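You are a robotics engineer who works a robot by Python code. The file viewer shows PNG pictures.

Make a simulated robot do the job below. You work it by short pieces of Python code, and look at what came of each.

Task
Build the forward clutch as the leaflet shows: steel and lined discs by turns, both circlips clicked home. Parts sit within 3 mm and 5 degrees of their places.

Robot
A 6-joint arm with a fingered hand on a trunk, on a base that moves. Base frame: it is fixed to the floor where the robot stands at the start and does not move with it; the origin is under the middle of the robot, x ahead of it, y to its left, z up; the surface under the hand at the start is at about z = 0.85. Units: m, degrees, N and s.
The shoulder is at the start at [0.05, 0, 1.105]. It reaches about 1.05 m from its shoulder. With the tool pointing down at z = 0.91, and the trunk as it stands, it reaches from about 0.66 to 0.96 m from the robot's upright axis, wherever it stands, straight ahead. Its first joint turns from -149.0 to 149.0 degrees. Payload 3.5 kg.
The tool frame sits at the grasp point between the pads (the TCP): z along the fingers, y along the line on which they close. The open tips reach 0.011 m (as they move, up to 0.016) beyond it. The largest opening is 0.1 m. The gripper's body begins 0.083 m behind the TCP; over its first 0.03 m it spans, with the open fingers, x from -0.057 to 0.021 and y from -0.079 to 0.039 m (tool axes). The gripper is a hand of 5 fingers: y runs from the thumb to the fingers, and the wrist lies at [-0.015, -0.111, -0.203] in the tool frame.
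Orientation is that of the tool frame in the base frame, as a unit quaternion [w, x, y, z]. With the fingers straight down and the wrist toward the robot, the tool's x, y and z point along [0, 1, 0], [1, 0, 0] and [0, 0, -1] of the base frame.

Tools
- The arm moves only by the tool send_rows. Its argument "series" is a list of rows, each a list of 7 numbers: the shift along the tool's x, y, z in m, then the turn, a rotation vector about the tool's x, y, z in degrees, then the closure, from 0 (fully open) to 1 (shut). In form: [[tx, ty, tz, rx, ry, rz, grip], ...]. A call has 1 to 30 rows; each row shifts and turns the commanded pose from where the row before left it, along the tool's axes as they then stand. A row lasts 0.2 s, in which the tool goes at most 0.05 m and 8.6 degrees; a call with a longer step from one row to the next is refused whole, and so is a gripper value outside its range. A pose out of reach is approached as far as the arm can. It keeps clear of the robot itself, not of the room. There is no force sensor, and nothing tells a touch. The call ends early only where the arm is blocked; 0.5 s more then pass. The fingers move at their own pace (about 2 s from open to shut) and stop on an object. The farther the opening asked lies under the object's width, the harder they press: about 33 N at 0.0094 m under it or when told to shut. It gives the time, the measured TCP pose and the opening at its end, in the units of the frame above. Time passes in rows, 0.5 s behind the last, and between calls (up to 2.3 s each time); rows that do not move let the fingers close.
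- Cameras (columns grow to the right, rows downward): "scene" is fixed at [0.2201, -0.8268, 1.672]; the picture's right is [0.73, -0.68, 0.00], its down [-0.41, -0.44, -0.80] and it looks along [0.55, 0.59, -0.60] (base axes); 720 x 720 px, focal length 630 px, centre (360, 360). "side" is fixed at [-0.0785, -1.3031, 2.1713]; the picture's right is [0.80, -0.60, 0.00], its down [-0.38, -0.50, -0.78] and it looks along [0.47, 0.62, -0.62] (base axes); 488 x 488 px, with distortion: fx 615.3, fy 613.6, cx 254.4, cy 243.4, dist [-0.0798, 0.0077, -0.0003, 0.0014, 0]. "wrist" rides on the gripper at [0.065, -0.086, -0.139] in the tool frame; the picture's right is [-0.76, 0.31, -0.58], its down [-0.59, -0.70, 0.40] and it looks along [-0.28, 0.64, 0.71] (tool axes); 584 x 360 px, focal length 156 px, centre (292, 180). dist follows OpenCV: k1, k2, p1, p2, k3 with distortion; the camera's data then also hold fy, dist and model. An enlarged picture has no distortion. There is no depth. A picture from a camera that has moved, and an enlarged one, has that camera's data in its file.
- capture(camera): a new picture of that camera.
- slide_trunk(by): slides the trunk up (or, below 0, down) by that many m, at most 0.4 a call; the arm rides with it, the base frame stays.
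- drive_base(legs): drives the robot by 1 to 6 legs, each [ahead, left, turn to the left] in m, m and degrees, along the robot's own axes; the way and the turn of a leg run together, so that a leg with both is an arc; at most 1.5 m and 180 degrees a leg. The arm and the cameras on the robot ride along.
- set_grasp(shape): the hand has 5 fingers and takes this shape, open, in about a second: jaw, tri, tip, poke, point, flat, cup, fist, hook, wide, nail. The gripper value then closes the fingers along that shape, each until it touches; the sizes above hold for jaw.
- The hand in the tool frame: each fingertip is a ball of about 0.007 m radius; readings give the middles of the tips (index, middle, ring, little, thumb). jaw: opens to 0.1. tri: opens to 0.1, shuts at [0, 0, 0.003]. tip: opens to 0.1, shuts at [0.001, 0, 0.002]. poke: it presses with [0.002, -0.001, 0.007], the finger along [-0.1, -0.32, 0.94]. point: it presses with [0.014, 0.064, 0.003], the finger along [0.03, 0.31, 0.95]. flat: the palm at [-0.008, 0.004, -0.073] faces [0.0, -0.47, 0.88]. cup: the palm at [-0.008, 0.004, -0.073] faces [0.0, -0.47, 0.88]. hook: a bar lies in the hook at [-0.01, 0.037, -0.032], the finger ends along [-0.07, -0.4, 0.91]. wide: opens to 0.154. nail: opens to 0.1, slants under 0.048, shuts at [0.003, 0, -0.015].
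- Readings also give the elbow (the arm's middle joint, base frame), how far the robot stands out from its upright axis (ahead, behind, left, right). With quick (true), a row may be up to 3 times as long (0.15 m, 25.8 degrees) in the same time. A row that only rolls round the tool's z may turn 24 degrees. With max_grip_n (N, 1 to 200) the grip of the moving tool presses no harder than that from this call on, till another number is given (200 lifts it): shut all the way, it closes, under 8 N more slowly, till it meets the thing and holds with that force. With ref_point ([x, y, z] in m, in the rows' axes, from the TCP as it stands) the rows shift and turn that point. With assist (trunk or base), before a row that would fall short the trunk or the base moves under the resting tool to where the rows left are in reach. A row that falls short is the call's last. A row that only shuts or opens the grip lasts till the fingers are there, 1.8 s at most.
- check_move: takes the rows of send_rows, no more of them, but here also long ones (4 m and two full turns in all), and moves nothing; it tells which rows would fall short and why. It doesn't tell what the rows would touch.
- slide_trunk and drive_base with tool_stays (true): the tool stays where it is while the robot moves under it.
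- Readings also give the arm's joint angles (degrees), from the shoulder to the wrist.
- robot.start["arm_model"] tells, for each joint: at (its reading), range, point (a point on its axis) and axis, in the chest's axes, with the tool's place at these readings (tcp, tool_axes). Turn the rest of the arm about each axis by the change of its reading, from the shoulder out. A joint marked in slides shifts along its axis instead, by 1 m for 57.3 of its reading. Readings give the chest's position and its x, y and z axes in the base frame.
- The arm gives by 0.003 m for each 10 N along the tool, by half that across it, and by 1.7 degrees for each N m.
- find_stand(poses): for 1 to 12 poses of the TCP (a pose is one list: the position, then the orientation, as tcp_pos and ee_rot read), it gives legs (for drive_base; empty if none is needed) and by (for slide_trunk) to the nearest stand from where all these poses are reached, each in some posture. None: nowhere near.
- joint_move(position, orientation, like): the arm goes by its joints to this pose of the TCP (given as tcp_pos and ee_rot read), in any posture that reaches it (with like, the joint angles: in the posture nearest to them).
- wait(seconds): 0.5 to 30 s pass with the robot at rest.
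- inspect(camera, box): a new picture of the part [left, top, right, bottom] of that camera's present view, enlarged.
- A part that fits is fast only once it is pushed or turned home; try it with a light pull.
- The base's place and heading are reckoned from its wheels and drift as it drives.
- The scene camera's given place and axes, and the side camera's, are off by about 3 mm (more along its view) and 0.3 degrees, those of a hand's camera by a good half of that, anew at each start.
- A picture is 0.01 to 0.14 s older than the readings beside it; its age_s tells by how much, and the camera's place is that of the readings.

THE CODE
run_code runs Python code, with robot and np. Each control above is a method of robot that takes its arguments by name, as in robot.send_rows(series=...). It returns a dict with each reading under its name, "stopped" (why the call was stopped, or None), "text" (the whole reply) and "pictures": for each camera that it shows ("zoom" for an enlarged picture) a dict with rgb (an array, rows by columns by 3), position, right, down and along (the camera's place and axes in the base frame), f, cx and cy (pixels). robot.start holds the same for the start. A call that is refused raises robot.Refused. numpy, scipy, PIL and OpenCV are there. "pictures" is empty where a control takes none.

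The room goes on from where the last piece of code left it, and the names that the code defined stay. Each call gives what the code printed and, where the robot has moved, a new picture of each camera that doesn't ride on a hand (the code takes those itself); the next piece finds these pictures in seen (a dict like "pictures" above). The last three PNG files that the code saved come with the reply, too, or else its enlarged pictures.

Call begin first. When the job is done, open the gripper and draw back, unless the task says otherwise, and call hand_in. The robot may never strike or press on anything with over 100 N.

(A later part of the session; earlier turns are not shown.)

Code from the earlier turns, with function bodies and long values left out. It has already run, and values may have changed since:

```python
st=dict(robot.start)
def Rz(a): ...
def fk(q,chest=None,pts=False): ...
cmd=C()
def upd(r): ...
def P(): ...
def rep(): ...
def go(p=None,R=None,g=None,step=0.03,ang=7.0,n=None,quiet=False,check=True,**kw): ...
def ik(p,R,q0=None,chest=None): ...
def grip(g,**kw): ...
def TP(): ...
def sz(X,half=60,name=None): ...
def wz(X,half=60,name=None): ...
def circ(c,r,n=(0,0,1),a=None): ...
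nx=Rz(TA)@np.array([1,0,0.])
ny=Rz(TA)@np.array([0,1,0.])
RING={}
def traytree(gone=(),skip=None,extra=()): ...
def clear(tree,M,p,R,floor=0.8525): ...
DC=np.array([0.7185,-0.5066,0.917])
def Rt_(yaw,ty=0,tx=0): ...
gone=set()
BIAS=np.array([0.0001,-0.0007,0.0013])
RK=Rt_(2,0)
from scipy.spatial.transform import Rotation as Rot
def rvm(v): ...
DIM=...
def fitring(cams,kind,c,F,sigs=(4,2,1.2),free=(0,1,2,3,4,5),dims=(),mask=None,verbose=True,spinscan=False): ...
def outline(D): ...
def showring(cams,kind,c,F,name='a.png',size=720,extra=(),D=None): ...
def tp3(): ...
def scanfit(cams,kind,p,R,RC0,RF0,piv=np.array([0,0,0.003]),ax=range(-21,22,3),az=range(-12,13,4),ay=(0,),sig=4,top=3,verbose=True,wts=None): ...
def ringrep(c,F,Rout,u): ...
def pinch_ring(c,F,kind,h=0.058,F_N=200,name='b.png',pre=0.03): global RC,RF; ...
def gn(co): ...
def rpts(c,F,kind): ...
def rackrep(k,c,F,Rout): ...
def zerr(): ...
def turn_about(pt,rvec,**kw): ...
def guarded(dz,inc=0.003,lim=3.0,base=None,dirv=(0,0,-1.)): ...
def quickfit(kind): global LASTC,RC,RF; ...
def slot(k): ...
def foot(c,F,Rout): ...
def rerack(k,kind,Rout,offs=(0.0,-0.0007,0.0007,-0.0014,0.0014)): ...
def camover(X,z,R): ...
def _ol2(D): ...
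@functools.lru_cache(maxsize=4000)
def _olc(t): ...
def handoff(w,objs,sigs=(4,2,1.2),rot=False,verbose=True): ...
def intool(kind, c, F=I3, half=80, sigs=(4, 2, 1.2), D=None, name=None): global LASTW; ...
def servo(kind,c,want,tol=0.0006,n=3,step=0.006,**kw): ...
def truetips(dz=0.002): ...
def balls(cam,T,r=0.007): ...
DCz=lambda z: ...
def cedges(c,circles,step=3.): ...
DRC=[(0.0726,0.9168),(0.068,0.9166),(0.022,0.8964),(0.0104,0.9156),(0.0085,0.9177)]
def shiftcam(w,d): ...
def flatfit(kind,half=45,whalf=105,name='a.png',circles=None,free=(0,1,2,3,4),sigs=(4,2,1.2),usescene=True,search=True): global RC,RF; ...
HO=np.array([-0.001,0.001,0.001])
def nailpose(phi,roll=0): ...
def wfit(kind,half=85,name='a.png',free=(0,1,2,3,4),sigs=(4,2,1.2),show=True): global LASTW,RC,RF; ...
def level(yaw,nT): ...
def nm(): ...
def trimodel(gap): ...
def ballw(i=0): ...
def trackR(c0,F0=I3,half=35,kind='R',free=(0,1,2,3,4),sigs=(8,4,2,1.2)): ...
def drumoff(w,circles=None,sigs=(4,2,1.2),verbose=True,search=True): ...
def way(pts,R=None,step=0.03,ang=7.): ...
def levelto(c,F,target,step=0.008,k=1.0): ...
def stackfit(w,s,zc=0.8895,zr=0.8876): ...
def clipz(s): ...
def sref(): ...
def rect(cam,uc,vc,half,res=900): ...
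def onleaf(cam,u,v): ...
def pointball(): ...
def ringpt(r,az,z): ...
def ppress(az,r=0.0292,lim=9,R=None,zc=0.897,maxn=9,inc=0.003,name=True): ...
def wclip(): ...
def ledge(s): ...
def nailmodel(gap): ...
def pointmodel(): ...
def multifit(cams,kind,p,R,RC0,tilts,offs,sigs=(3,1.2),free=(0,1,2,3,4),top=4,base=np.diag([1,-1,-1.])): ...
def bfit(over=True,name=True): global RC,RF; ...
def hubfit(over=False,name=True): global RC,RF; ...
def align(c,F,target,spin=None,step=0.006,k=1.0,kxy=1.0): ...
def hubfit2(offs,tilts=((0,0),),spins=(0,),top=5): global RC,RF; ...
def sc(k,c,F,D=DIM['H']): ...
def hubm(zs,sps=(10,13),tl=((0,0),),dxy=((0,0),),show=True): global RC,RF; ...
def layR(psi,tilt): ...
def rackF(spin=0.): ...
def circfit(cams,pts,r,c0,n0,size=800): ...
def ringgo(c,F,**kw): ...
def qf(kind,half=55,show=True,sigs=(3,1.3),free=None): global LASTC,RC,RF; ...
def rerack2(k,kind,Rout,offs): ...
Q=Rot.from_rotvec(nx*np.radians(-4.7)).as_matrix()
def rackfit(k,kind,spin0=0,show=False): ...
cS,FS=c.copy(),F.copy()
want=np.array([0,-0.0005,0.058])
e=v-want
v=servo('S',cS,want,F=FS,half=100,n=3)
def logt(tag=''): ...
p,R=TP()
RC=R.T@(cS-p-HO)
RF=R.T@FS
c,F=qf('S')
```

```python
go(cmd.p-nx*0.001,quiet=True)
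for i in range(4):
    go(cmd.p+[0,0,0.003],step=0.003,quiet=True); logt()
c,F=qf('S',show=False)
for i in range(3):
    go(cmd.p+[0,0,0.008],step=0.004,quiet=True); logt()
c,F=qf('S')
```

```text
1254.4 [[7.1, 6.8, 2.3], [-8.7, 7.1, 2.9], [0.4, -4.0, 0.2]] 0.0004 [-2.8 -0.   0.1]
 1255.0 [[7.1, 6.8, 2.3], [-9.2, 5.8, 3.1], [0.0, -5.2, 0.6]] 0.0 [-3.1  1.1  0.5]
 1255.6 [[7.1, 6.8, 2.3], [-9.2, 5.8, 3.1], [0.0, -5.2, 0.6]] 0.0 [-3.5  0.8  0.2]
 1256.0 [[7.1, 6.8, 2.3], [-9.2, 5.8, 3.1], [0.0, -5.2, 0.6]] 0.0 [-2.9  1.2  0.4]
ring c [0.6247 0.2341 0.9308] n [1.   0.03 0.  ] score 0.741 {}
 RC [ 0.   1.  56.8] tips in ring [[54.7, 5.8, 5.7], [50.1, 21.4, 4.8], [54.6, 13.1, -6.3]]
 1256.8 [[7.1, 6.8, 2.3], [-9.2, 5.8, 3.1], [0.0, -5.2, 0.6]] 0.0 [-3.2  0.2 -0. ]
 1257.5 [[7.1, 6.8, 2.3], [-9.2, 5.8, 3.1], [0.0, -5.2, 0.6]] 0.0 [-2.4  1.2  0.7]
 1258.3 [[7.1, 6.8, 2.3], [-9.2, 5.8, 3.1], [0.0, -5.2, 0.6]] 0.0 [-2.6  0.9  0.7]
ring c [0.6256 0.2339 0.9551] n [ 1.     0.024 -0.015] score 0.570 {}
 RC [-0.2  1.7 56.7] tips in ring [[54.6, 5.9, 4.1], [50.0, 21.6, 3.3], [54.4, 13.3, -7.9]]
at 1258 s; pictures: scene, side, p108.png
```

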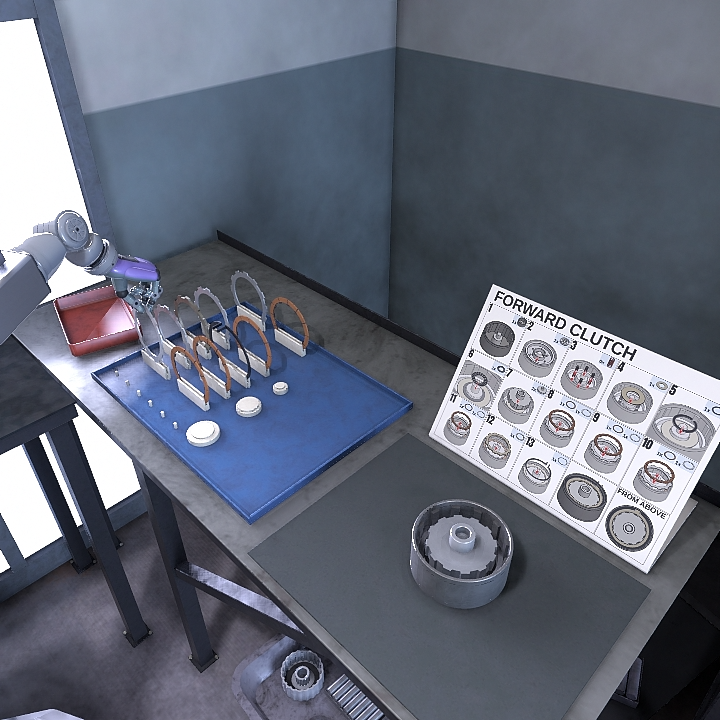

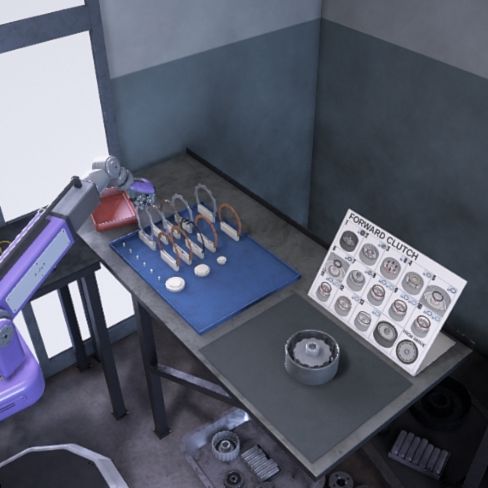

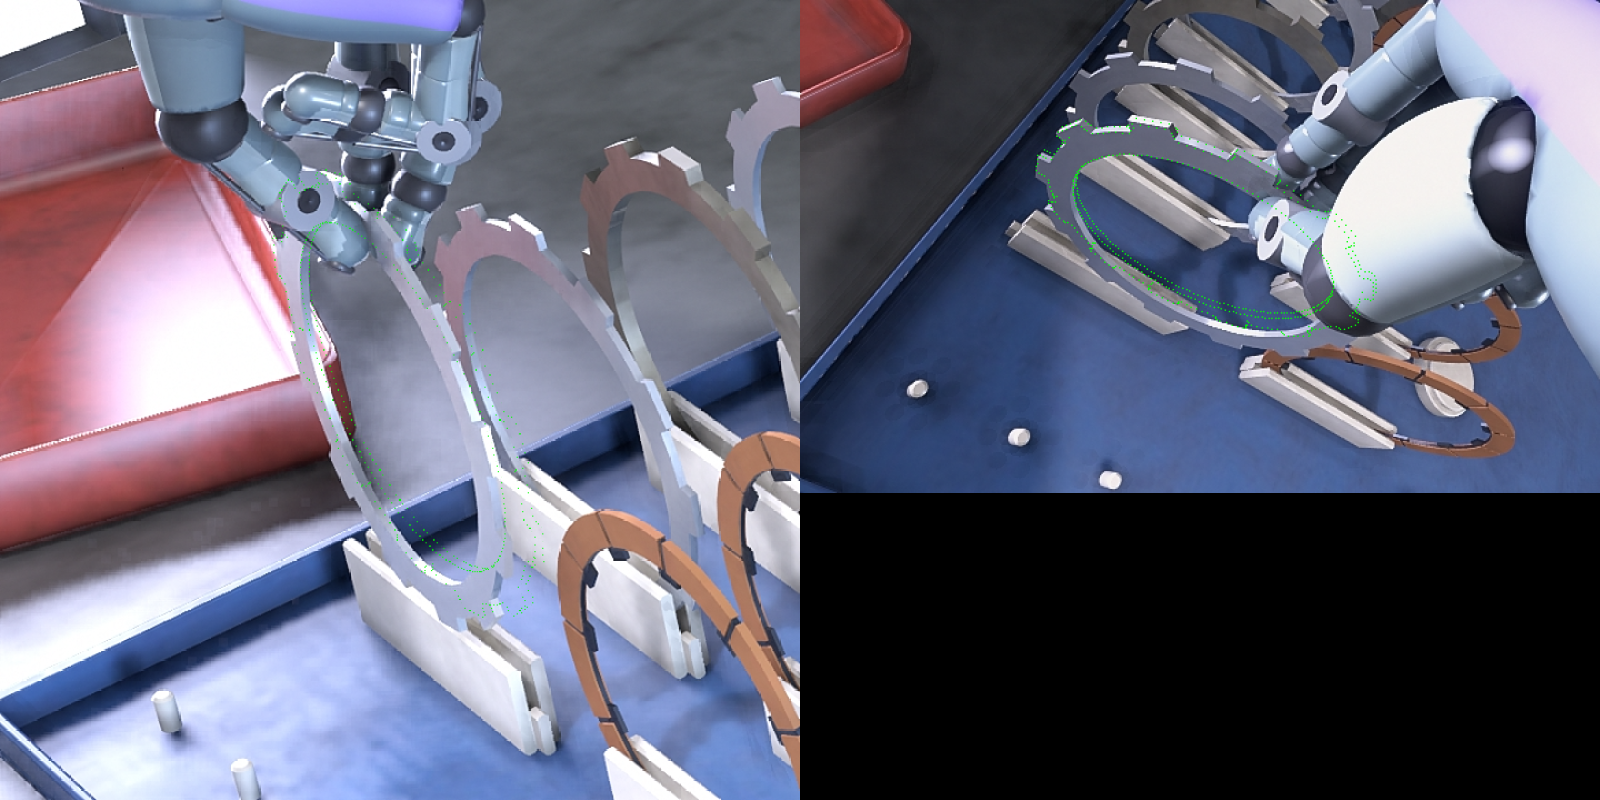

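```python
def sf(kind,ax=range(-12,13,2),az=range(-6,7,3),ay=(0,),half=55,show=True,drum=False,extra=(),wh=110):
    global RC,RF,LASTC
    p,R=TP(); w=wz(p+R@RC,wh); w=drumoff(w,DRC[:2]) if drum else shiftcam(w,HO); p=p+HO
    cams=[sz(p+R@RC,half=half),w]
    c,F=scanfit(cams,kind,p,R,RC,RF,ax=ax,az=az,ay=ay); RC=R.T@(c-p); RF=R.T@F; LASTC=cams
    tl=((np.array(st['fingertips'])[[0,1,4]]-RC)@RF*1000); print(' RC',(RC*1000).round(1),'n',RF[:,2].round(3),'tip R',np.hypot(tl[:,0],tl[:,1]).round(1),'tip n',tl[:,2].round(1))
    if show: showring(cams,kind,c,F,name=nm(),size=800,extra=extra)
    return c,F
c,F=sf('S',show=False)
upd(robot.wait(seconds=4)); logt()
c,F=sf('S')
```

```text
score 0.812 c [0.6211 0.2332 0.9552] n [ 0.997 -0.04  -0.063]
 RC [-0.7 -2.8 56.6] n [-0.076  0.995  0.065] tip R [55.4 54.5 55.7] tip n [ 5.4  5.7 -6.1]
 1262.3 [[7.1, 6.8, 2.3], [-9.2, 5.8, 3.1], [0.0, -5.2, 0.6]] 0.0 [-2.7  0.8  0.5]
score 0.809 c [0.621  0.2332 0.9549] n [ 0.997 -0.036 -0.065]
 RC [-0.7 -2.9 56.7] n [-0.071  0.995  0.067] tip R [55.6 54.7 55.8] tip n [ 5.4  5.6 -6.2]
at 1262 s; pictures: scene, side, p109.png
```

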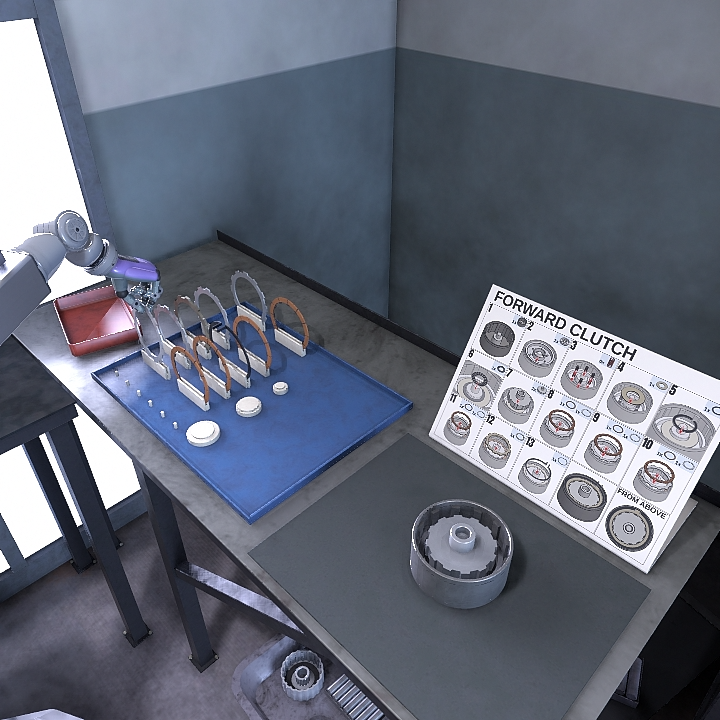

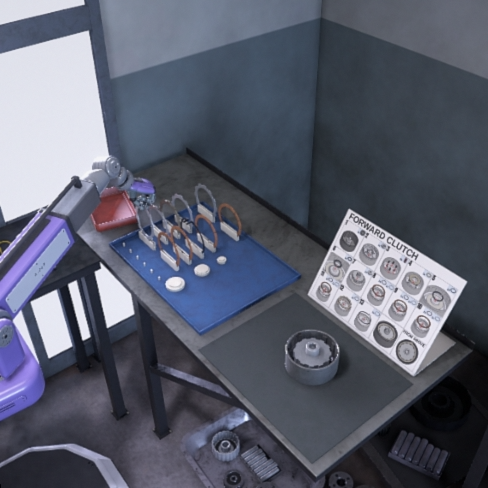

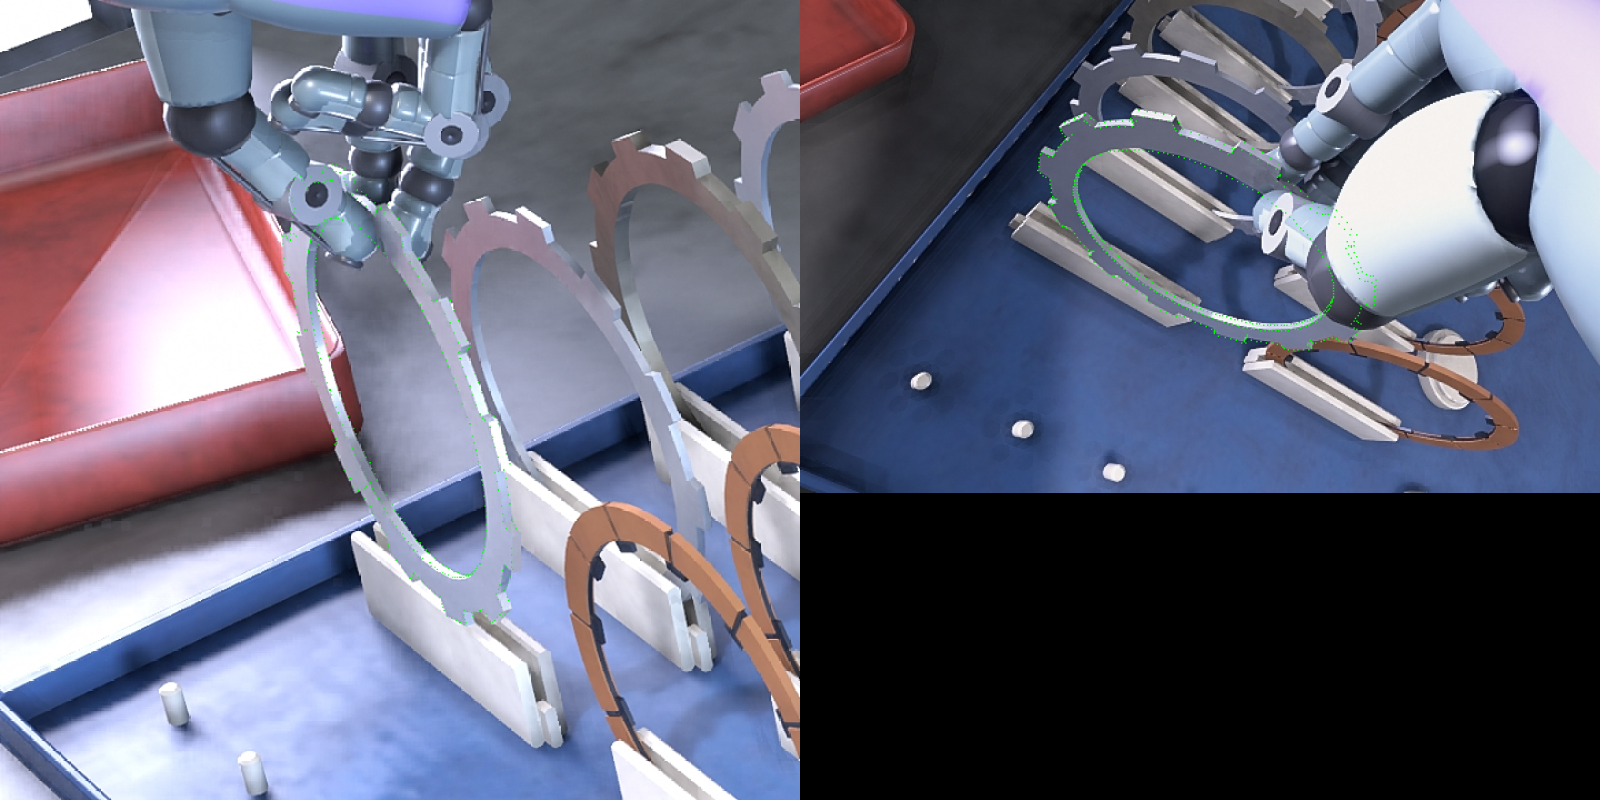

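```python
if 'S1' not in gone: 
    gone=tuple(list(gone)+['S1'])
def leafpts():
    return np.array([[0.90+(1.046-0.90)*s,y,0.852+(1.11-0.852)*s] for s in np.linspace(0,1,60) for y in np.arange(-0.72,-0.275,0.005)])
def drumpts():
    return np.vstack([circ(DCz(z),r,np.array([0,0,1.]),np.arange(0,360,2)) for z,r in [(0.917,0.0685),(0.917,0.0726),(0.91,0.0726),(0.90,0.0726),(0.89,0.0726),(0.88,0.0726),(0.87,0.0726),(0.86,0.0726),(0.928,0.0179),(0.92,0.0179),(0.912,0.0179),(0.9045,0.03),(0.9045,0.04),(0.9045,0.05)]])
def obst(): return traytree(gone,None,[leafpts(),drumpts()])
def heldpts(kind,RC_=None,RF_=None):
    RC_=RC if RC_ is None else RC_; RF_=RF if RF_ is None else RF_
    X=np.vstack([circ(RC_,r,RF_[:,2],np.arange(0,360,4)) for r in (0.05,0.058,0.067)]); return np.c_[X,np.full(len(X),0.002)]
def rollpath(pA,RA,pC,RC_,n=24,q0=None):
    qA=ik(pA,RA,[20,95,0,8,0,-65,0])[0]; qC=ik(pC,RC_,[20,90,0,10,-26,-60,-135])[0]
    out=[]
    for s in np.linspace(0,1,n+1)[1:]:
        q=qA+(qC-qA)*s
        s7=min(1,s*1.25); q[6]=qA[6]+(qC[6]-qA[6])*s7
        out.append((pA+(pC-pA)*s,fk(q)[1]))
    return out,qA,qC
pA=np.array([0.665,-0.27,1.03]); RA=Rt_(-15)
psi=-73; RL=layR(psi,18); pC=DCz(0.975)-RL[:,2]*0.057
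path,qA,qC=rollpath(pA,RA,pC,RL); print(qA.round(),qC.round())
T=obst(); M=np.vstack([trimodel(3),heldpts('S')]); q=qA
for p_,R_ in path[1::2]:
    q,m,_=ik(p_,R_,q); print(p_.round(3),'g in tool',(R_.T@[0,0,-1]).round(2),q.round(0),'clear %.0f'%(clear(T,M,p_,R_)*1000))
```

```text
[ 17. 102.   0.   7.   2. -65.  -3.] [  18.   95.    0.   13.  -29.  -75. -122.]
[ 0.668 -0.285  1.027] g in tool [0.17 0.04 0.98] [ 17. 102.   0.   8.  -1. -67. -15.] clear 50
[ 0.671 -0.301  1.024] g in tool [0.31 0.12 0.94] [ 17. 102.   0.   8.  -4. -68. -27.] clear 50
[ 0.674 -0.316  1.021] g in tool [0.43 0.23 0.88] [ 16. 101.   0.   9.  -7. -69. -39.] clear 48
[ 0.678 -0.332  1.018] g in tool [0.5  0.35 0.79] [ 16. 101.   0.  10.  -9. -70. -51.] clear 30
[ 0.681 -0.347  1.014] g in tool [0.53 0.48 0.7 ] [ 16. 100.   0.  10. -12. -70. -63.] clear 17
[ 0.684 -0.362  1.011] g in tool [0.51 0.62 0.6 ] [ 16.  99.   0.  10. -15. -71. -76.] clear 13
[ 0.687 -0.378  1.008] g in tool [0.44 0.73 0.52] [ 16.  98.   0.  11. -17. -72. -88.] clear 17
[ 0.69  -0.393  1.005] g in tool [0.34 0.83 0.44] [  16.   97.    0.   11.  -20.  -72. -101.] clear 22
[ 0.693 -0.409  1.002] g in tool [0.2  0.9  0.38] [  16.   97.    0.   11.  -22.  -73. -113.] clear 27
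[ 0.696 -0.424  0.999] g in tool [0.09 0.93 0.35] [  17.   96.    0.   12.  -24.  -74. -121.] clear 33
[ 0.7   -0.439  0.996] g in tool [0.04 0.94 0.33] [  17.   95.    0.   12.  -27.  -74. -122.] clear 38
[ 0.703 -0.455  0.993] g in tool [-0.    0.95  0.31] [  18.   95.    0.   13.  -29.  -75. -122.] clear 42
at 1262 s; pictures: none, as the robot has not moved
```

```python
BIAS[:]=0
pA=np.array([0.665,-0.26,1.045]); pC=DCz(0.985)-RL[:,2]*0.057
path,qA,qC=rollpath(pA,RA,pC,RL)
way([(np.r_[cmd.p[:2],1.135],cmd.R)],step=0.02)
way([(np.array([0.65,-0.05,1.135]),Rt_(-5)),(np.array([0.665,-0.22,1.10]),RA),(pA,RA)],step=0.03)
rep(); logt()
way(path[:12],step=0.02,ang=6); rep(); logt()
HO[:]=[-0.001,0.001,0]
c,F=sf('S')
```

```text
t 1268.8 tcp [ 0.6638 -0.2594  1.0459] err mm [-1.2  0.6  0.9] rot err [ 0.14 -0.18  0.14] gap 0.003 q [16.6, 104.0, 0.0, 6.7, 1.4, -66.9, -1.9] trunk [-0.6, 0.11] stop None
 1268.8 [[8.4, 6.5, 2.3], [-9.5, 5.6, 1.9], [-0.1, -5.0, 1.7]] 0.003 [-1.2  0.6  0.9]
t 1274.0 tcp [ 0.6838 -0.3592  1.0244] err mm [-0.  -1.8  0.6] rot err [0.17 0.13 0.01] gap 0.003 q [15.5, 100.4, 0.0, 10.4, -14.6, -72.5, -75.7] trunk [-0.6, 0.11] stop None
 1274.0 [[6.3, 7.7, 2.1], [-8.2, 6.4, 3.6], [0.0, -4.4, 1.1]] 0.003 [-0.  -1.8  0.6]
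score 0.878 c [ 0.683  -0.4021  0.9883] n [ 0.721  0.411 -0.557]
 RC [ 0.7  1.3 57.4] n [-0.116  0.993  0.007] tip R [55.6 54.4 56.2] tip n [ 5.3  5.7 -6. ]
at 1274 s; pictures: scene, side, p110.png
```

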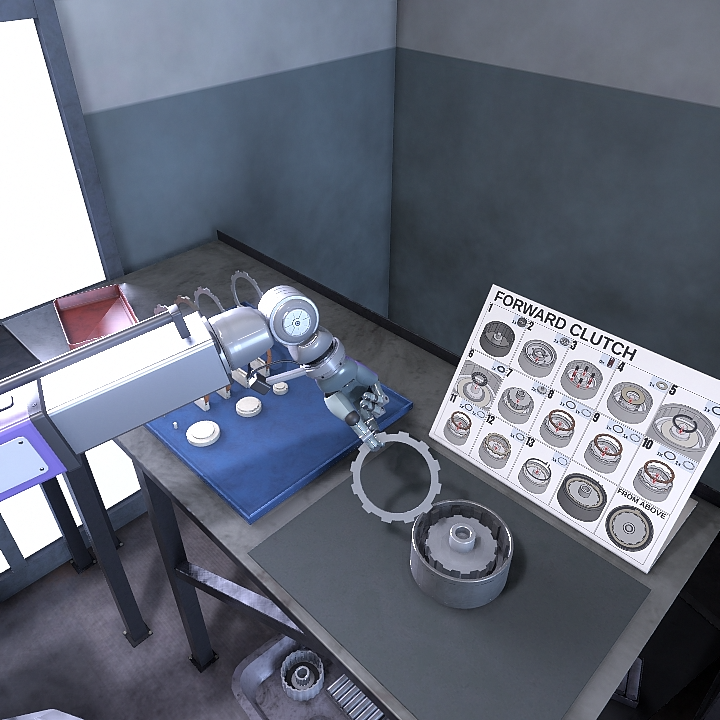

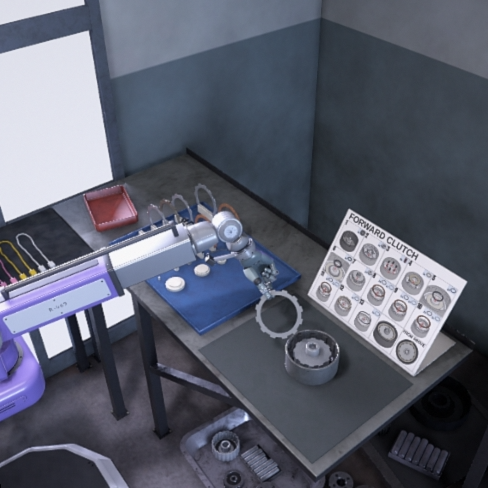

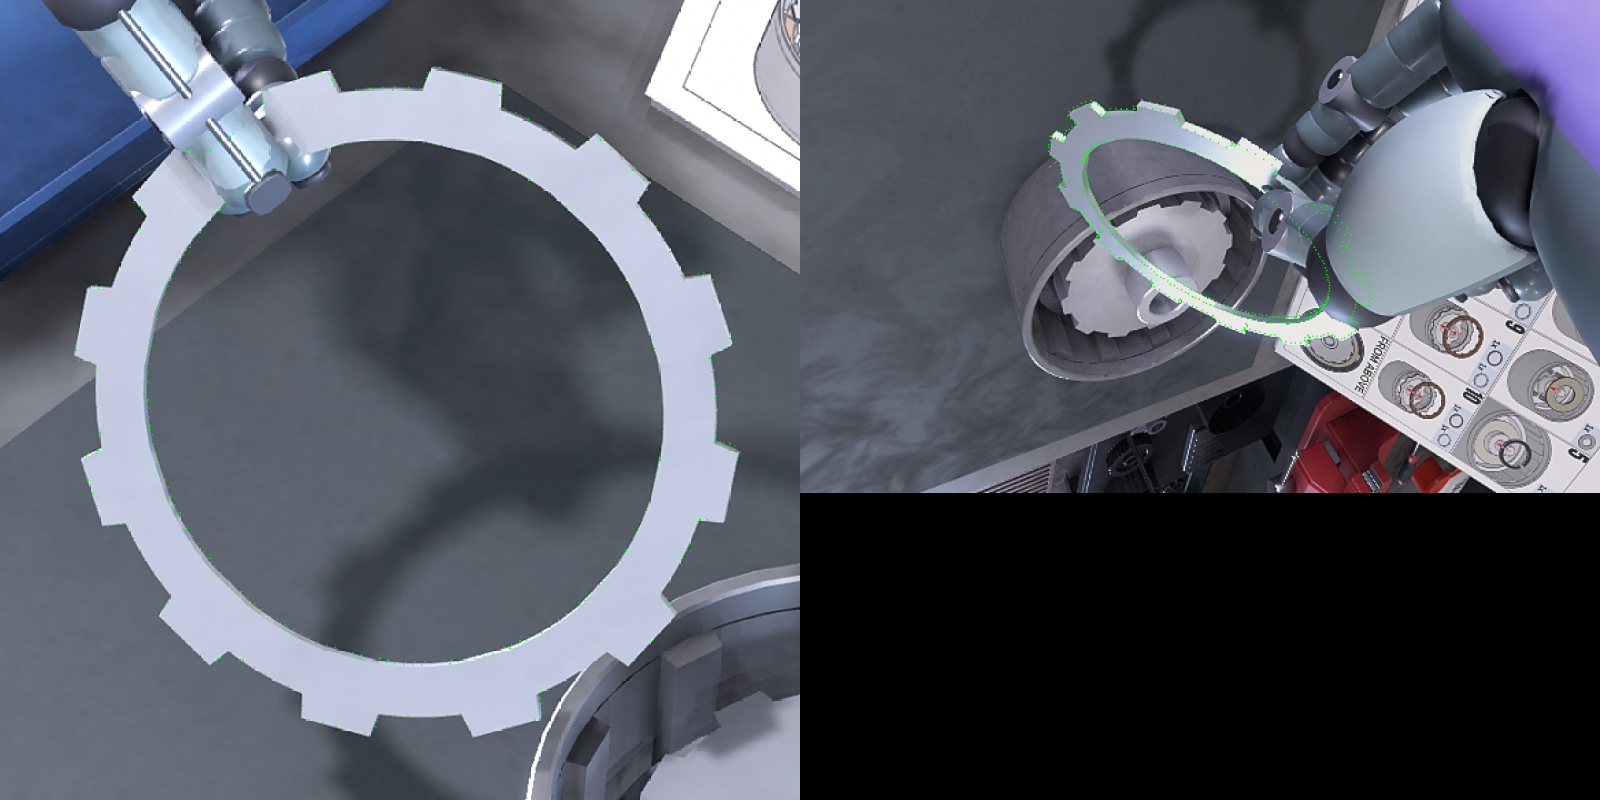

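```python
way(path[12:],step=0.02,ang=6); rep(); logt()
c,F=sf('S',drum=True,half=62,extra=[cedges(DC,DRC[:2],4.)[0]])
def drep(c,F,psi):
    d=np.array([np.cos(np.radians(psi)),np.sin(np.radians(psi)),0]); s_=np.array([-d[1],d[0],0]); n=F[:,2]*np.sign(F[2,2])
    Q=Rot.from_rotvec(np.cross(n,[0,0,1.])/np.linalg.norm(np.cross(n,[0,0,1.]))*np.arccos(n[2])).as_matrix(); e=Q@F[:,0]
    o=c-DCz(0)
    print(' ring: fwd %.1f side %.1f z %.4f | pitch %.1f roll %.1f | teeth %.1f | far z %.4f near z %.4f'%(o@d*1000,o@s_*1000,c[2],np.degrees(np.arcsin(n@d)),np.degrees(np.arcsin(n@s_)),np.degrees(np.arctan2(e[1],e[0]))%30,c[2]-0.0575*(n@d),c[2]+0.0575*(n@d)))
drep(c,F,psi)
```

```text
t 1278.4 tcp [ 0.7013 -0.4544  1.0043] err mm [-1.4  0.4  1.7] rot err [ 0.02 -0.    0.21] gap 0.0001 q [17.9, 95.6, 0.0, 13.2, -28.9, -75.5, -122.9] trunk [-0.6, 0.11] stop None
 1278.4 [[7.1, 7.5, 2.5], [-8.4, 5.2, 3.6], [-0.2, -4.6, 1.3]] 0.0001 [-1.4  0.4  1.7]
HO [-0.3  0.3 -0.1] score 0.731
score 0.826 c [ 0.7199 -0.5048  0.9843] n [ 0.012  0.338 -0.941]
 RC [-2.6  1.5 56.9] n [-0.111  0.994 -0.013] tip R [55.3 53.5 55.7] tip n [ 5.6  5.  -5.6]
 ring: fwd -1.3 side 1.9 z 0.9843 | pitch 18.6 roll -6.3 | teeth 4.0 | far z 0.9660 near z 1.0027
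at 1278 s; pictures: scene, side, p111.png
```

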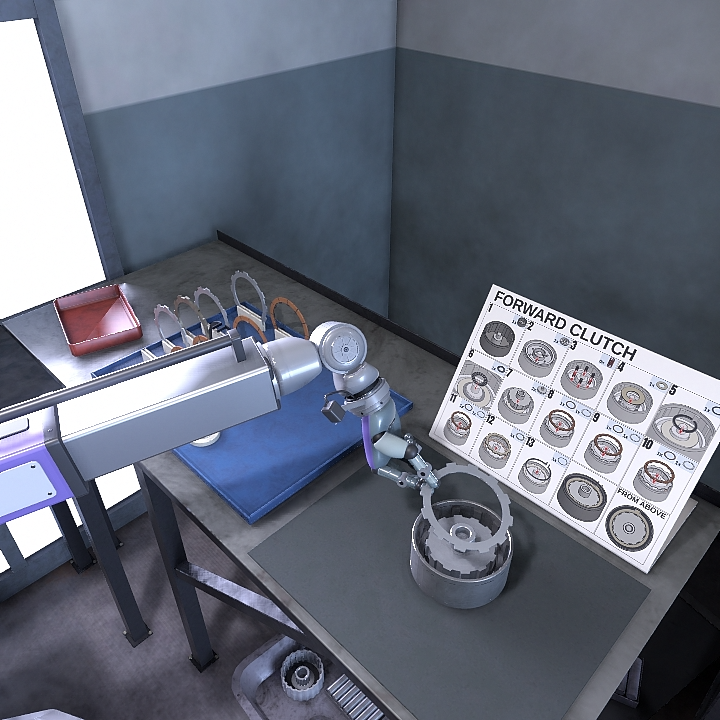

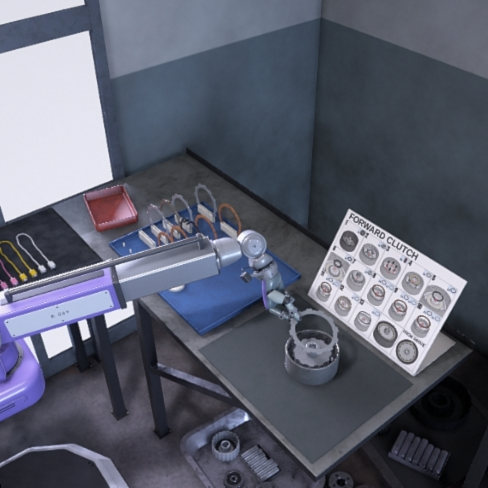

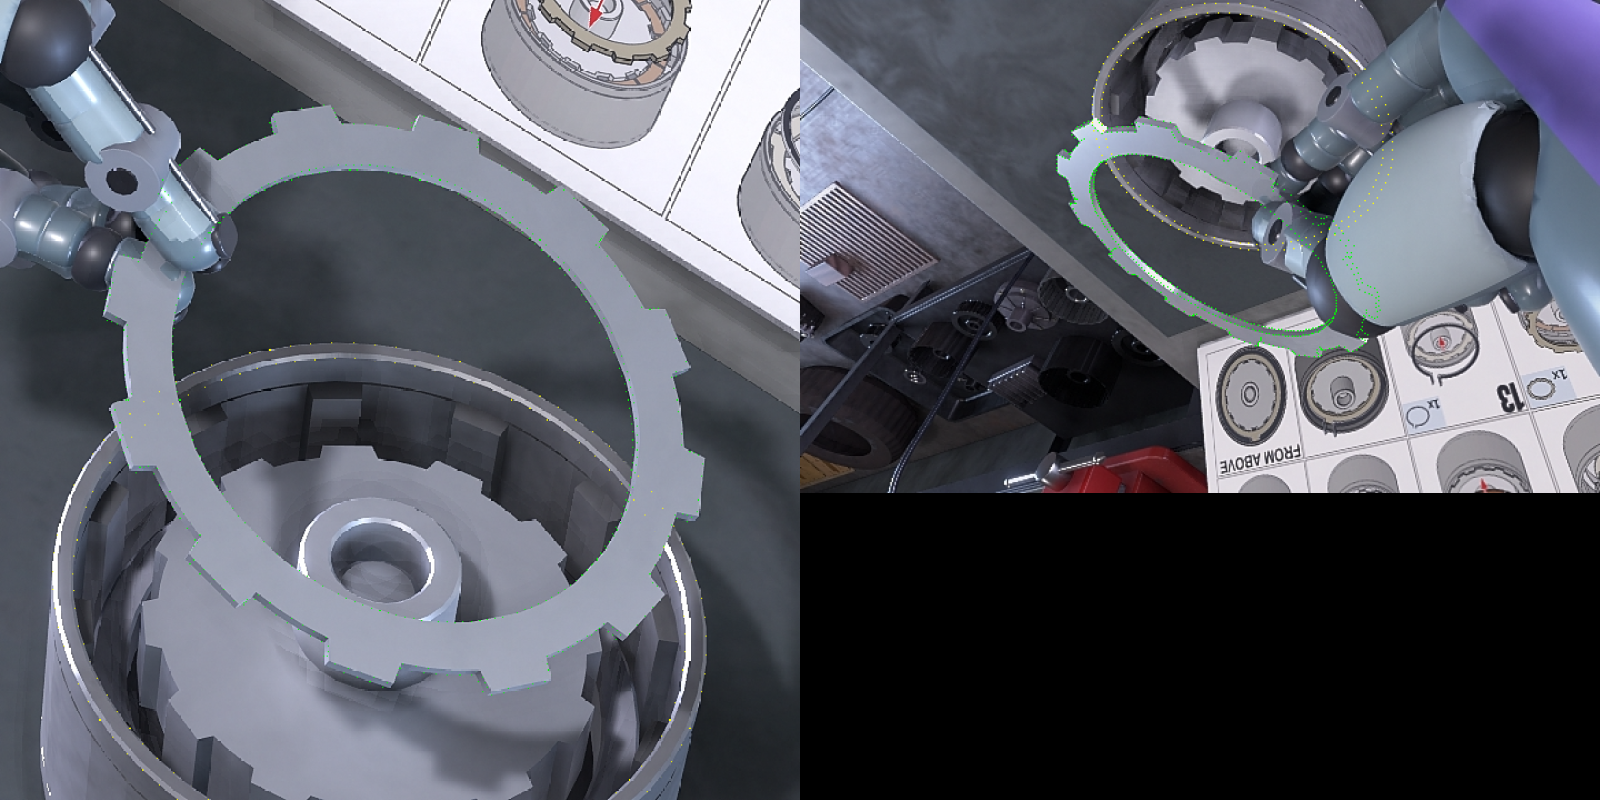

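```python
HT=16.1  # hub teeth angle
def sdbox(u,v,z,u0,u1,hw,z1):
    q=np.c_[np.maximum(u0-u,u-u1),np.abs(v)-hw,z-z1]; return np.linalg.norm(np.maximum(q,0),axis=1)+np.minimum(q.max(1),0)
def sdworld(X,ztop=0.881,ht=None):
    ht=HT if ht is None else ht
    x=X[:,0]-DC[0]; y=X[:,1]-DC[1]; z=X[:,2]; r=np.hypot(x,y); a=np.degrees(np.arctan2(y,x))
    b=np.radians((a-17+15)%30-15); spl=sdbox(r*np.cos(b),r*np.sin(b),z,0.0635,0.07,0.00575,0.907)
    b=np.radians((a-ht+15)%30-15); tee=sdbox(r*np.cos(b),r*np.sin(b),z,0.04,0.0512,0.0063,0.9045)
    z0=np.zeros_like(r)
    wall=sdbox(r,z0,z,0.0682,0.0726,1,0.917); hub=np.minimum(sdbox(r,z0,z,-1,0.0481,1,0.9045),sdbox(r,z0,z,-1,0.0179,1,0.928))
    fl=np.where(r<0.07,z-ztop,z-0.852)
    return np.c_[spl,tee,wall,hub,fl]
def poseF(psi,pitch,teeth,roll=0):
    d=np.array([np.cos(np.radians(psi)),np.sin(np.radians(psi)),0]); s_=np.array([-d[1],d[0],0])
    return rvm(s_*pitch-d*roll)@Rz(teeth),d,s_
def ringsolid(kind,c,F):
    D=DIM[kind]; P_,_=outline(D); X=c+P_@F[:,:2].T; return np.vstack([X+F[:,2]*D['t']/2,X-F[:,2]*D['t']/2])
for pitch,z in ((14,0.924),(16,0.921),(18,0.918),(20,0.915),(22,0.912)):
    Ft,d,s_=poseF(psi,pitch,2); out=[]
    for fwd in (1,1.5,2,2.5,3,3.5,4):
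        ct=DCz(z)+d*fwd*1e-3; out.append(round(sdworld(ringsolid('S',ct,Ft)).min()*1000,1))
    Rt=layR(psi,pitch); pt=ct-Rt@np.array([0,0.001,0.057]); hc=[]
    for gap in (0,6,10):
        M_=trimodel(gap); hc.append(round((sdworld(pt+M_[:,:3]@Rt.T).min(1)-M_[:,3]).min()*1000,1))
    print(pitch,z,out,'hand',hc,'far z %.4f'%(z-0.0524*np.sin(np.radians(pitch))))
```

```text
14 0.924 [np.float64(0.9), np.float64(0.6), np.float64(0.3), np.float64(-0.0), np.float64(-0.4), np.float64(-0.9), np.float64(-1.3)] hand [np.float64(3.8), np.float64(1.1), np.float64(-0.7)] far z 0.9113
16 0.921 [np.float64(0.8), np.float64(0.6), np.float64(0.4), np.float64(0.2), np.float64(-0.1), np.float64(-0.5), np.float64(-1.0)] hand [np.float64(3.5), np.float64(0.8), np.float64(-0.9)] far z 0.9066
18 0.918 [np.float64(-0.9), np.float64(-0.5), np.float64(-0.0), np.float64(0.3), np.float64(0.1), np.float64(-0.2), np.float64(-0.6)] hand [np.float64(3.2), np.float64(0.5), np.float64(-1.2)] far z 0.9018
20 0.915 [np.float64(-1.5), np.float64(-1.0), np.float64(-0.7), np.float64(-0.2), np.float64(0.1), np.float64(-0.1), np.float64(-0.4)] hand [np.float64(2.8), np.float64(0.1), np.float64(-1.5)] far z 0.8971
22 0.912 [np.float64(-2.2), np.float64(-1.7), np.float64(-1.2), np.float64(-0.8), np.float64(-0.4), np.float64(0.0), np.float64(-0.2)] hand [np.float64(2.5), np.float64(-0.3), np.float64(-1.9)] far z 0.8924
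at 1278 s; pictures: none, as the robot has not moved
```

```python
def toring(c,F,psi,pitch,teeth,fwd,z,side=0,k=1.0,roll=0,**kw):
    n=F[:,2]*np.sign(F[2,2]); ax=np.cross(n,[0,0,1.]); Ql=Rot.from_rotvec(ax/np.linalg.norm(ax)*np.arccos(n[2])).as_matrix()
    e=Ql@F[:,0]; dsp=(teeth-np.degrees(np.arctan2(e[1],e[0]))+15)%30-15
    Ft,d,s_=poseF(psi,pitch,0,roll); Q=Ft@Rz(dsp)@Ql
    Q=Rot.from_rotvec(Rot.from_matrix(Q).as_rotvec()*k).as_matrix()
    ct=DCz(z)+d*fwd*1e-3+s_*side*1e-3; p,R=TP(); arm=c-(p+HO); dd=ct-c; dd[:2]*=k
    kw.setdefault('step',0.008); kw.setdefault('ang',3)
    go(cmd.p+dd+arm-Q@arm,Q@cmd.R,quiet=True,**kw)
def dfit(kind,psi,show=True,ax=(-2,0,2),az=(-2,0,2),ay=(0,)):
    c,F=sf(kind,ax=ax,az=az,ay=ay,drum=True,half=55,show=show); drep(c,F,psi); return c,F
toring(c,F,psi,18,2,2.5,0.945); c,F=dfit('S',psi,False)
toring(c,F,psi,18,2,2.5,0.930); c,F=dfit('S',psi); logt()
```

```text
HO [-0.8  0.1 -0.9] score 0.589
score 0.814 c [ 0.7206 -0.5091  0.9433] n [-0.083  0.316 -0.945]
 RC [-3.9  2.7 56.5] n [-0.12   0.992 -0.034] tip R [55.1 52.9 55.5] tip n [ 5.3  4.8 -5.8]
 ring: fwd 3.0 side 1.3 z 0.9433 | pitch 19.0 roll -0.7 | teeth 2.4 | far z 0.9245 near z 0.9621
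HO [-0.1 -1.6 -1. ] score 0.696
score 0.819 c [ 0.7195 -0.5085  0.9305] n [-0.088  0.303 -0.949]
 RC [-4.   2.  55.4] n [-0.125  0.991 -0.04 ] tip R [54.4 53.2 54.4] tip n [ 6.   5.8 -4.9]
 ring: fwd 2.1 side 0.4 z 0.9305 | pitch 18.4 roll -0.2 | teeth 2.3 | far z 0.9124 near z 0.9486
 1280.8 [[5.7, 7.1, 1.8], [-8.8, 5.1, 2.2], [-0.2, -4.6, 1.3]] 0.0013 [-0.6  1.   1.4]
at 1281 s; pictures: scene, side, p112.png
```

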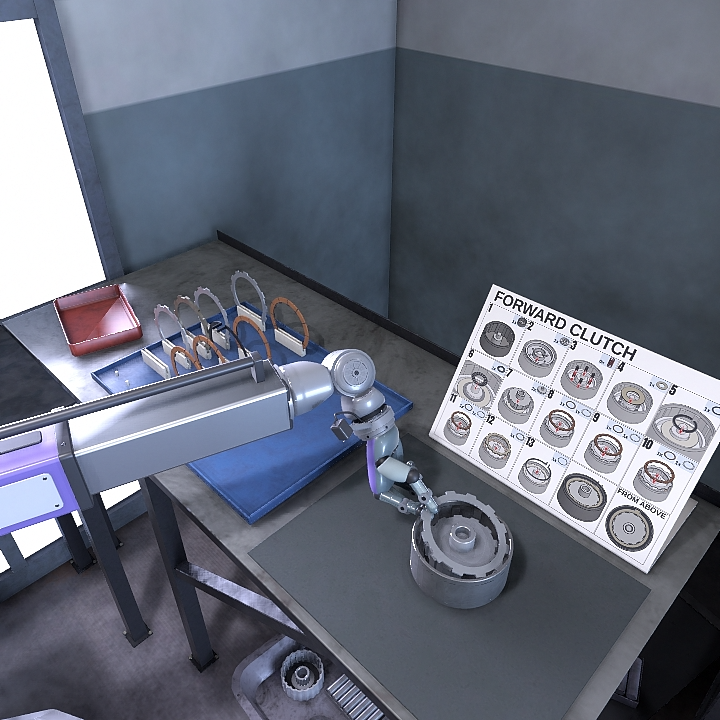

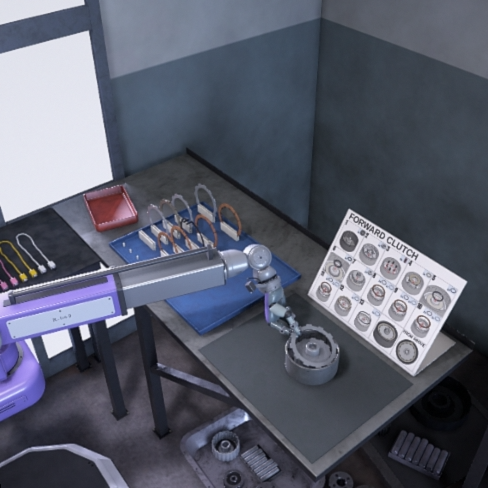

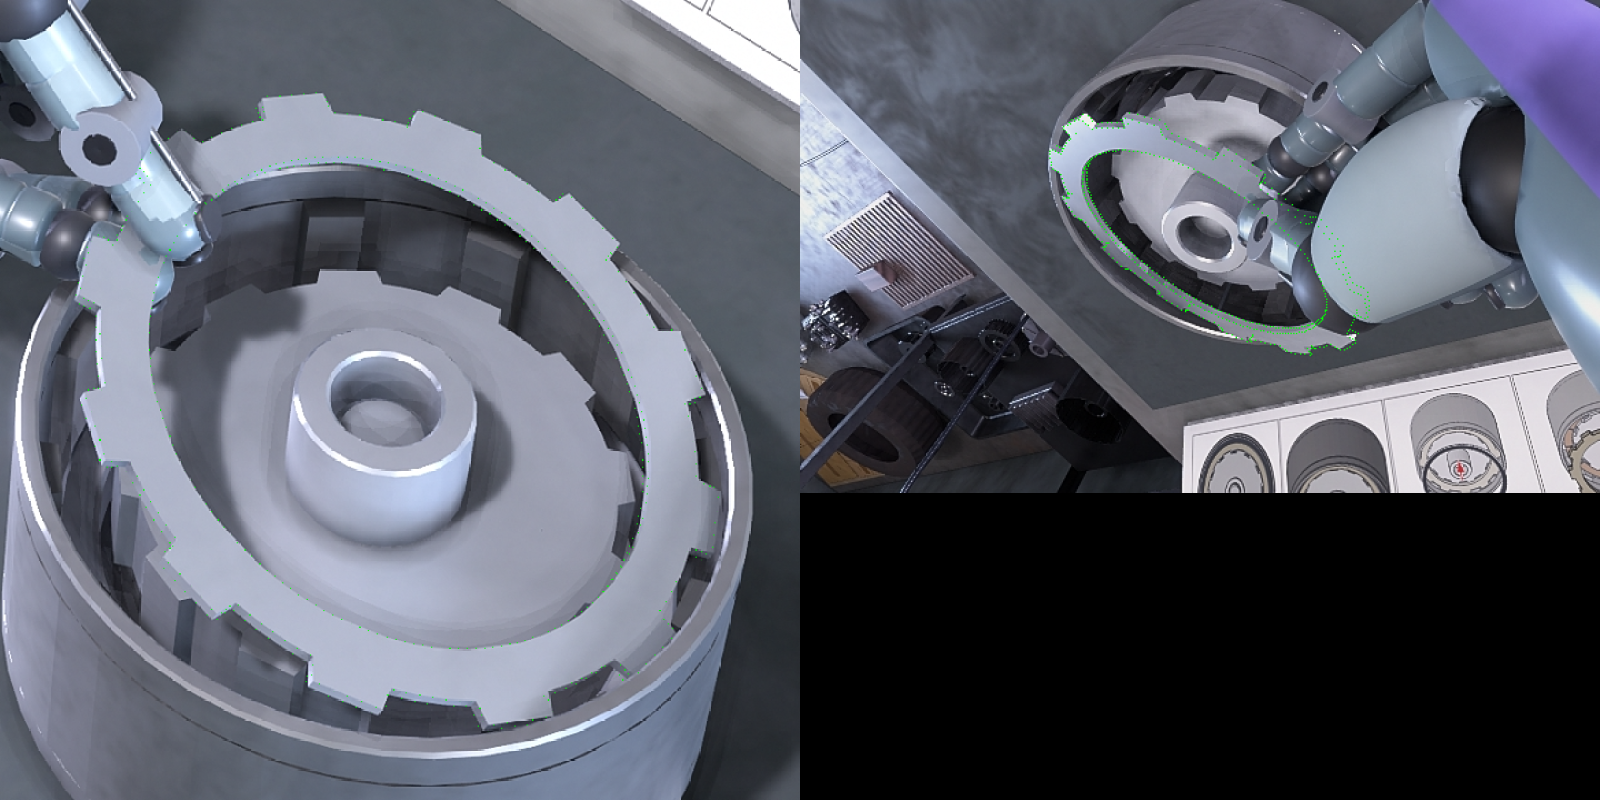

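```python
toring(c,F,psi,18,2,2.5,0.9245,step=0.003); c,F=dfit('S',psi,False); logt()
toring(c,F,psi,18,2,2.5,0.9195,step=0.002); c,F=dfit('S',psi); logt()
```

```text
HO [-0.5 -0.1 -0.2] score 0.742
score 0.816 c [ 0.7197 -0.5085  0.9244] n [-0.093  0.303 -0.948]
 RC [-4.6  3.  56. ] n [-0.125  0.991 -0.046] tip R [55.1 53.8 55.1] tip n [ 5.3  5.1 -5.5]
 ring: fwd 2.1 side 0.6 z 0.9244 | pitch 18.5 roll 0.0 | teeth 1.8 | far z 0.9061 near z 0.9426
 1281.7 [[5.7, 7.1, 1.8], [-8.8, 5.1, 2.2], [-0.2, -4.6, 1.3]] 0.0013 [ 0.3 -0.6  2. ]
HO [-1.1  0.3  1. ] score 0.710
score 0.828 c [ 0.72   -0.507   0.9216] n [-0.005  0.332 -0.943]
 RC [-6.1  3.  56. ] n [-0.216  0.974 -0.064] tip R [55.4 54.2 55. ] tip n [ 4.9  4.1 -7.1]
 ring: fwd 0.9 side 1.3 z 0.9216 | pitch 18.6 roll -5.3 | teeth 2.5 | far z 0.9033 near z 0.9399
 1282.9 [[5.7, 7.1, 1.8], [-9.2, 2.9, 1.7], [-0.2, -6.6, 1.7]] 0.0013 [-0.1  1.7  4.1]
at 1283 s; pictures: scene, side, p113.png
```

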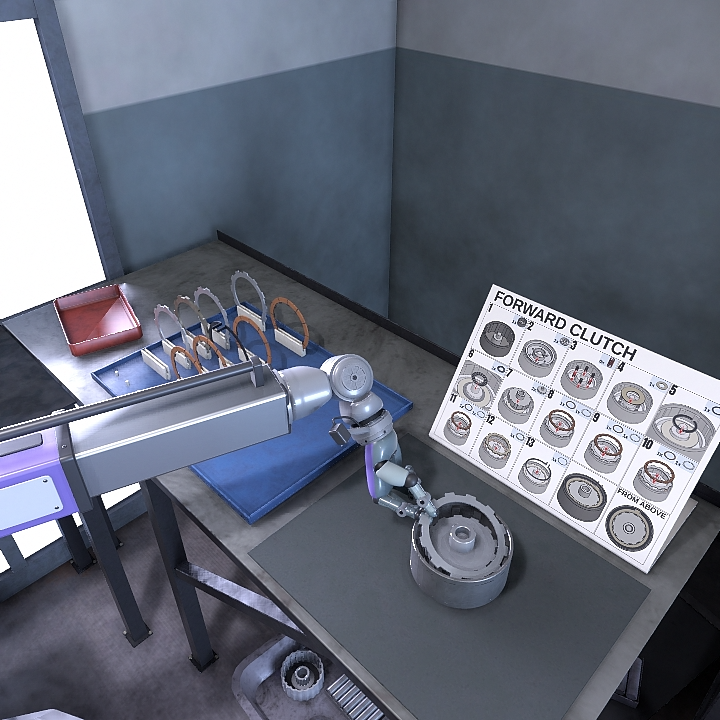

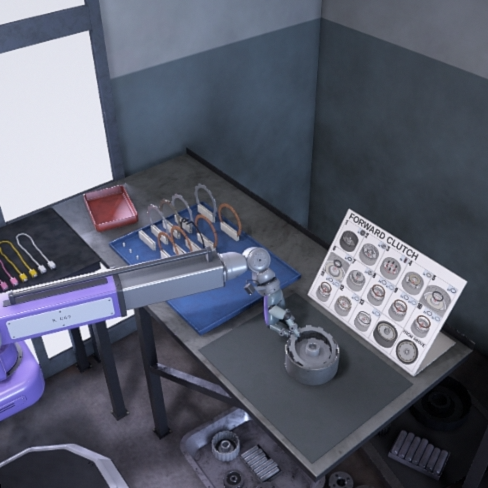

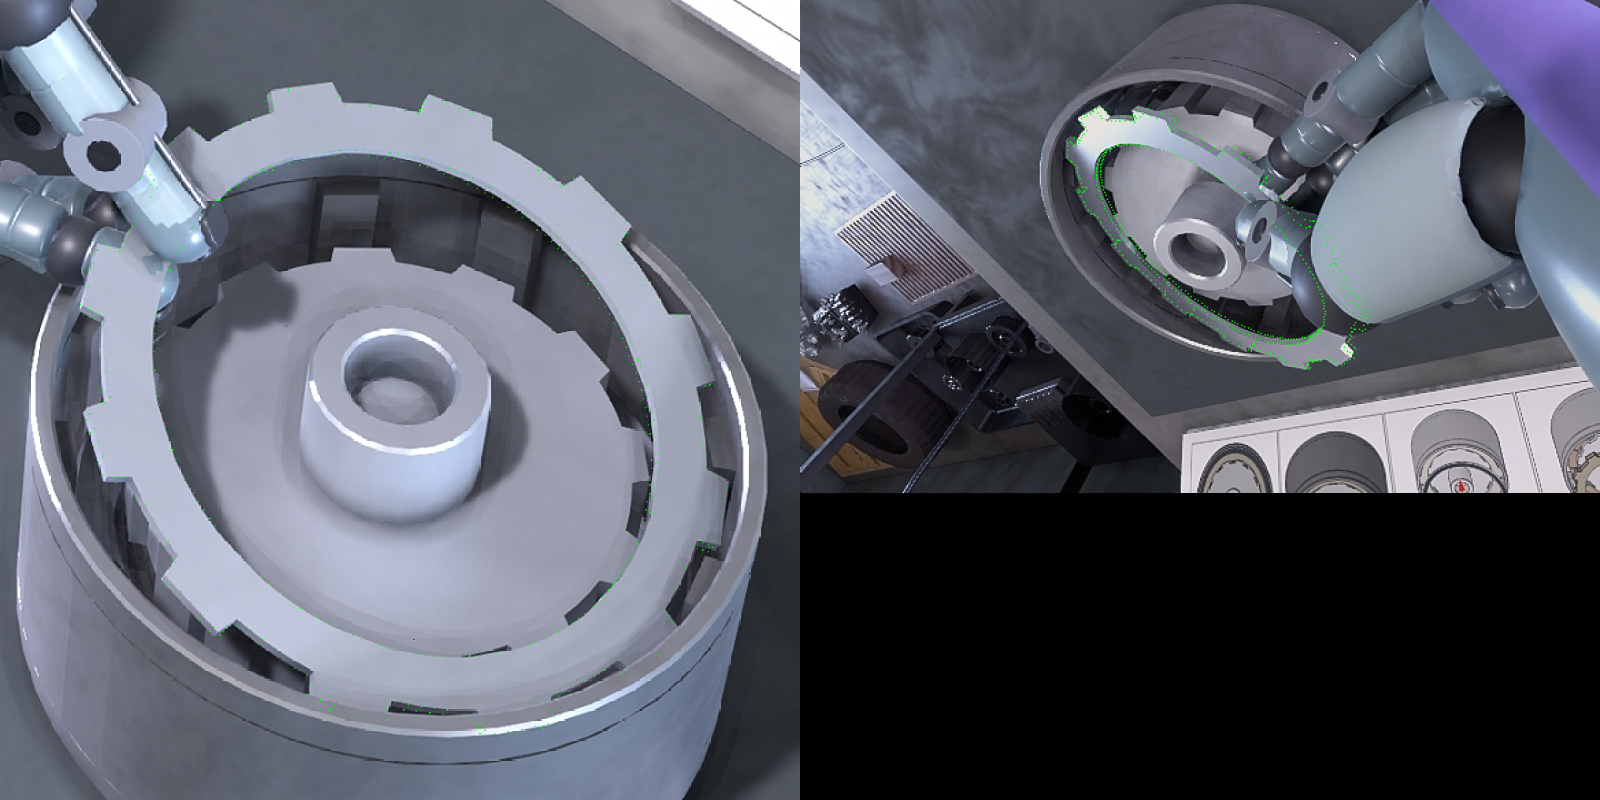

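```python
toring(c,F,psi,21.5,2.5,2.6,0.9240,side=0.8,roll=-5.3,step=0.002,ang=1.5); c,F=dfit('S',psi,True,az=(-6,-4,-2,0,2,4,6)); logt()
```

```text
HO [-0.6  1.1 -0.3] score 0.753
score 0.784 c [ 0.7195 -0.509   0.9201] n [-0.057  0.37  -0.927]
 RC [-4.7  4.7 56.7] n [-0.179  0.981 -0.068] tip R [55.8 54.5 55.9] tip n [ 4.2  3.8 -7.2]
 ring: fwd 2.6 side 0.2 z 0.9201 | pitch 21.8 roll -3.1 | teeth 1.5 | far z 0.8988 near z 0.9414
 1283.8 [[5.7, 7.1, 1.8], [-10.0, 3.8, 2.3], [0.3, -5.5, 1.5]] 0.0014 [0.9 1.2 2. ]
at 1284 s; pictures: scene, side, p114.png
```

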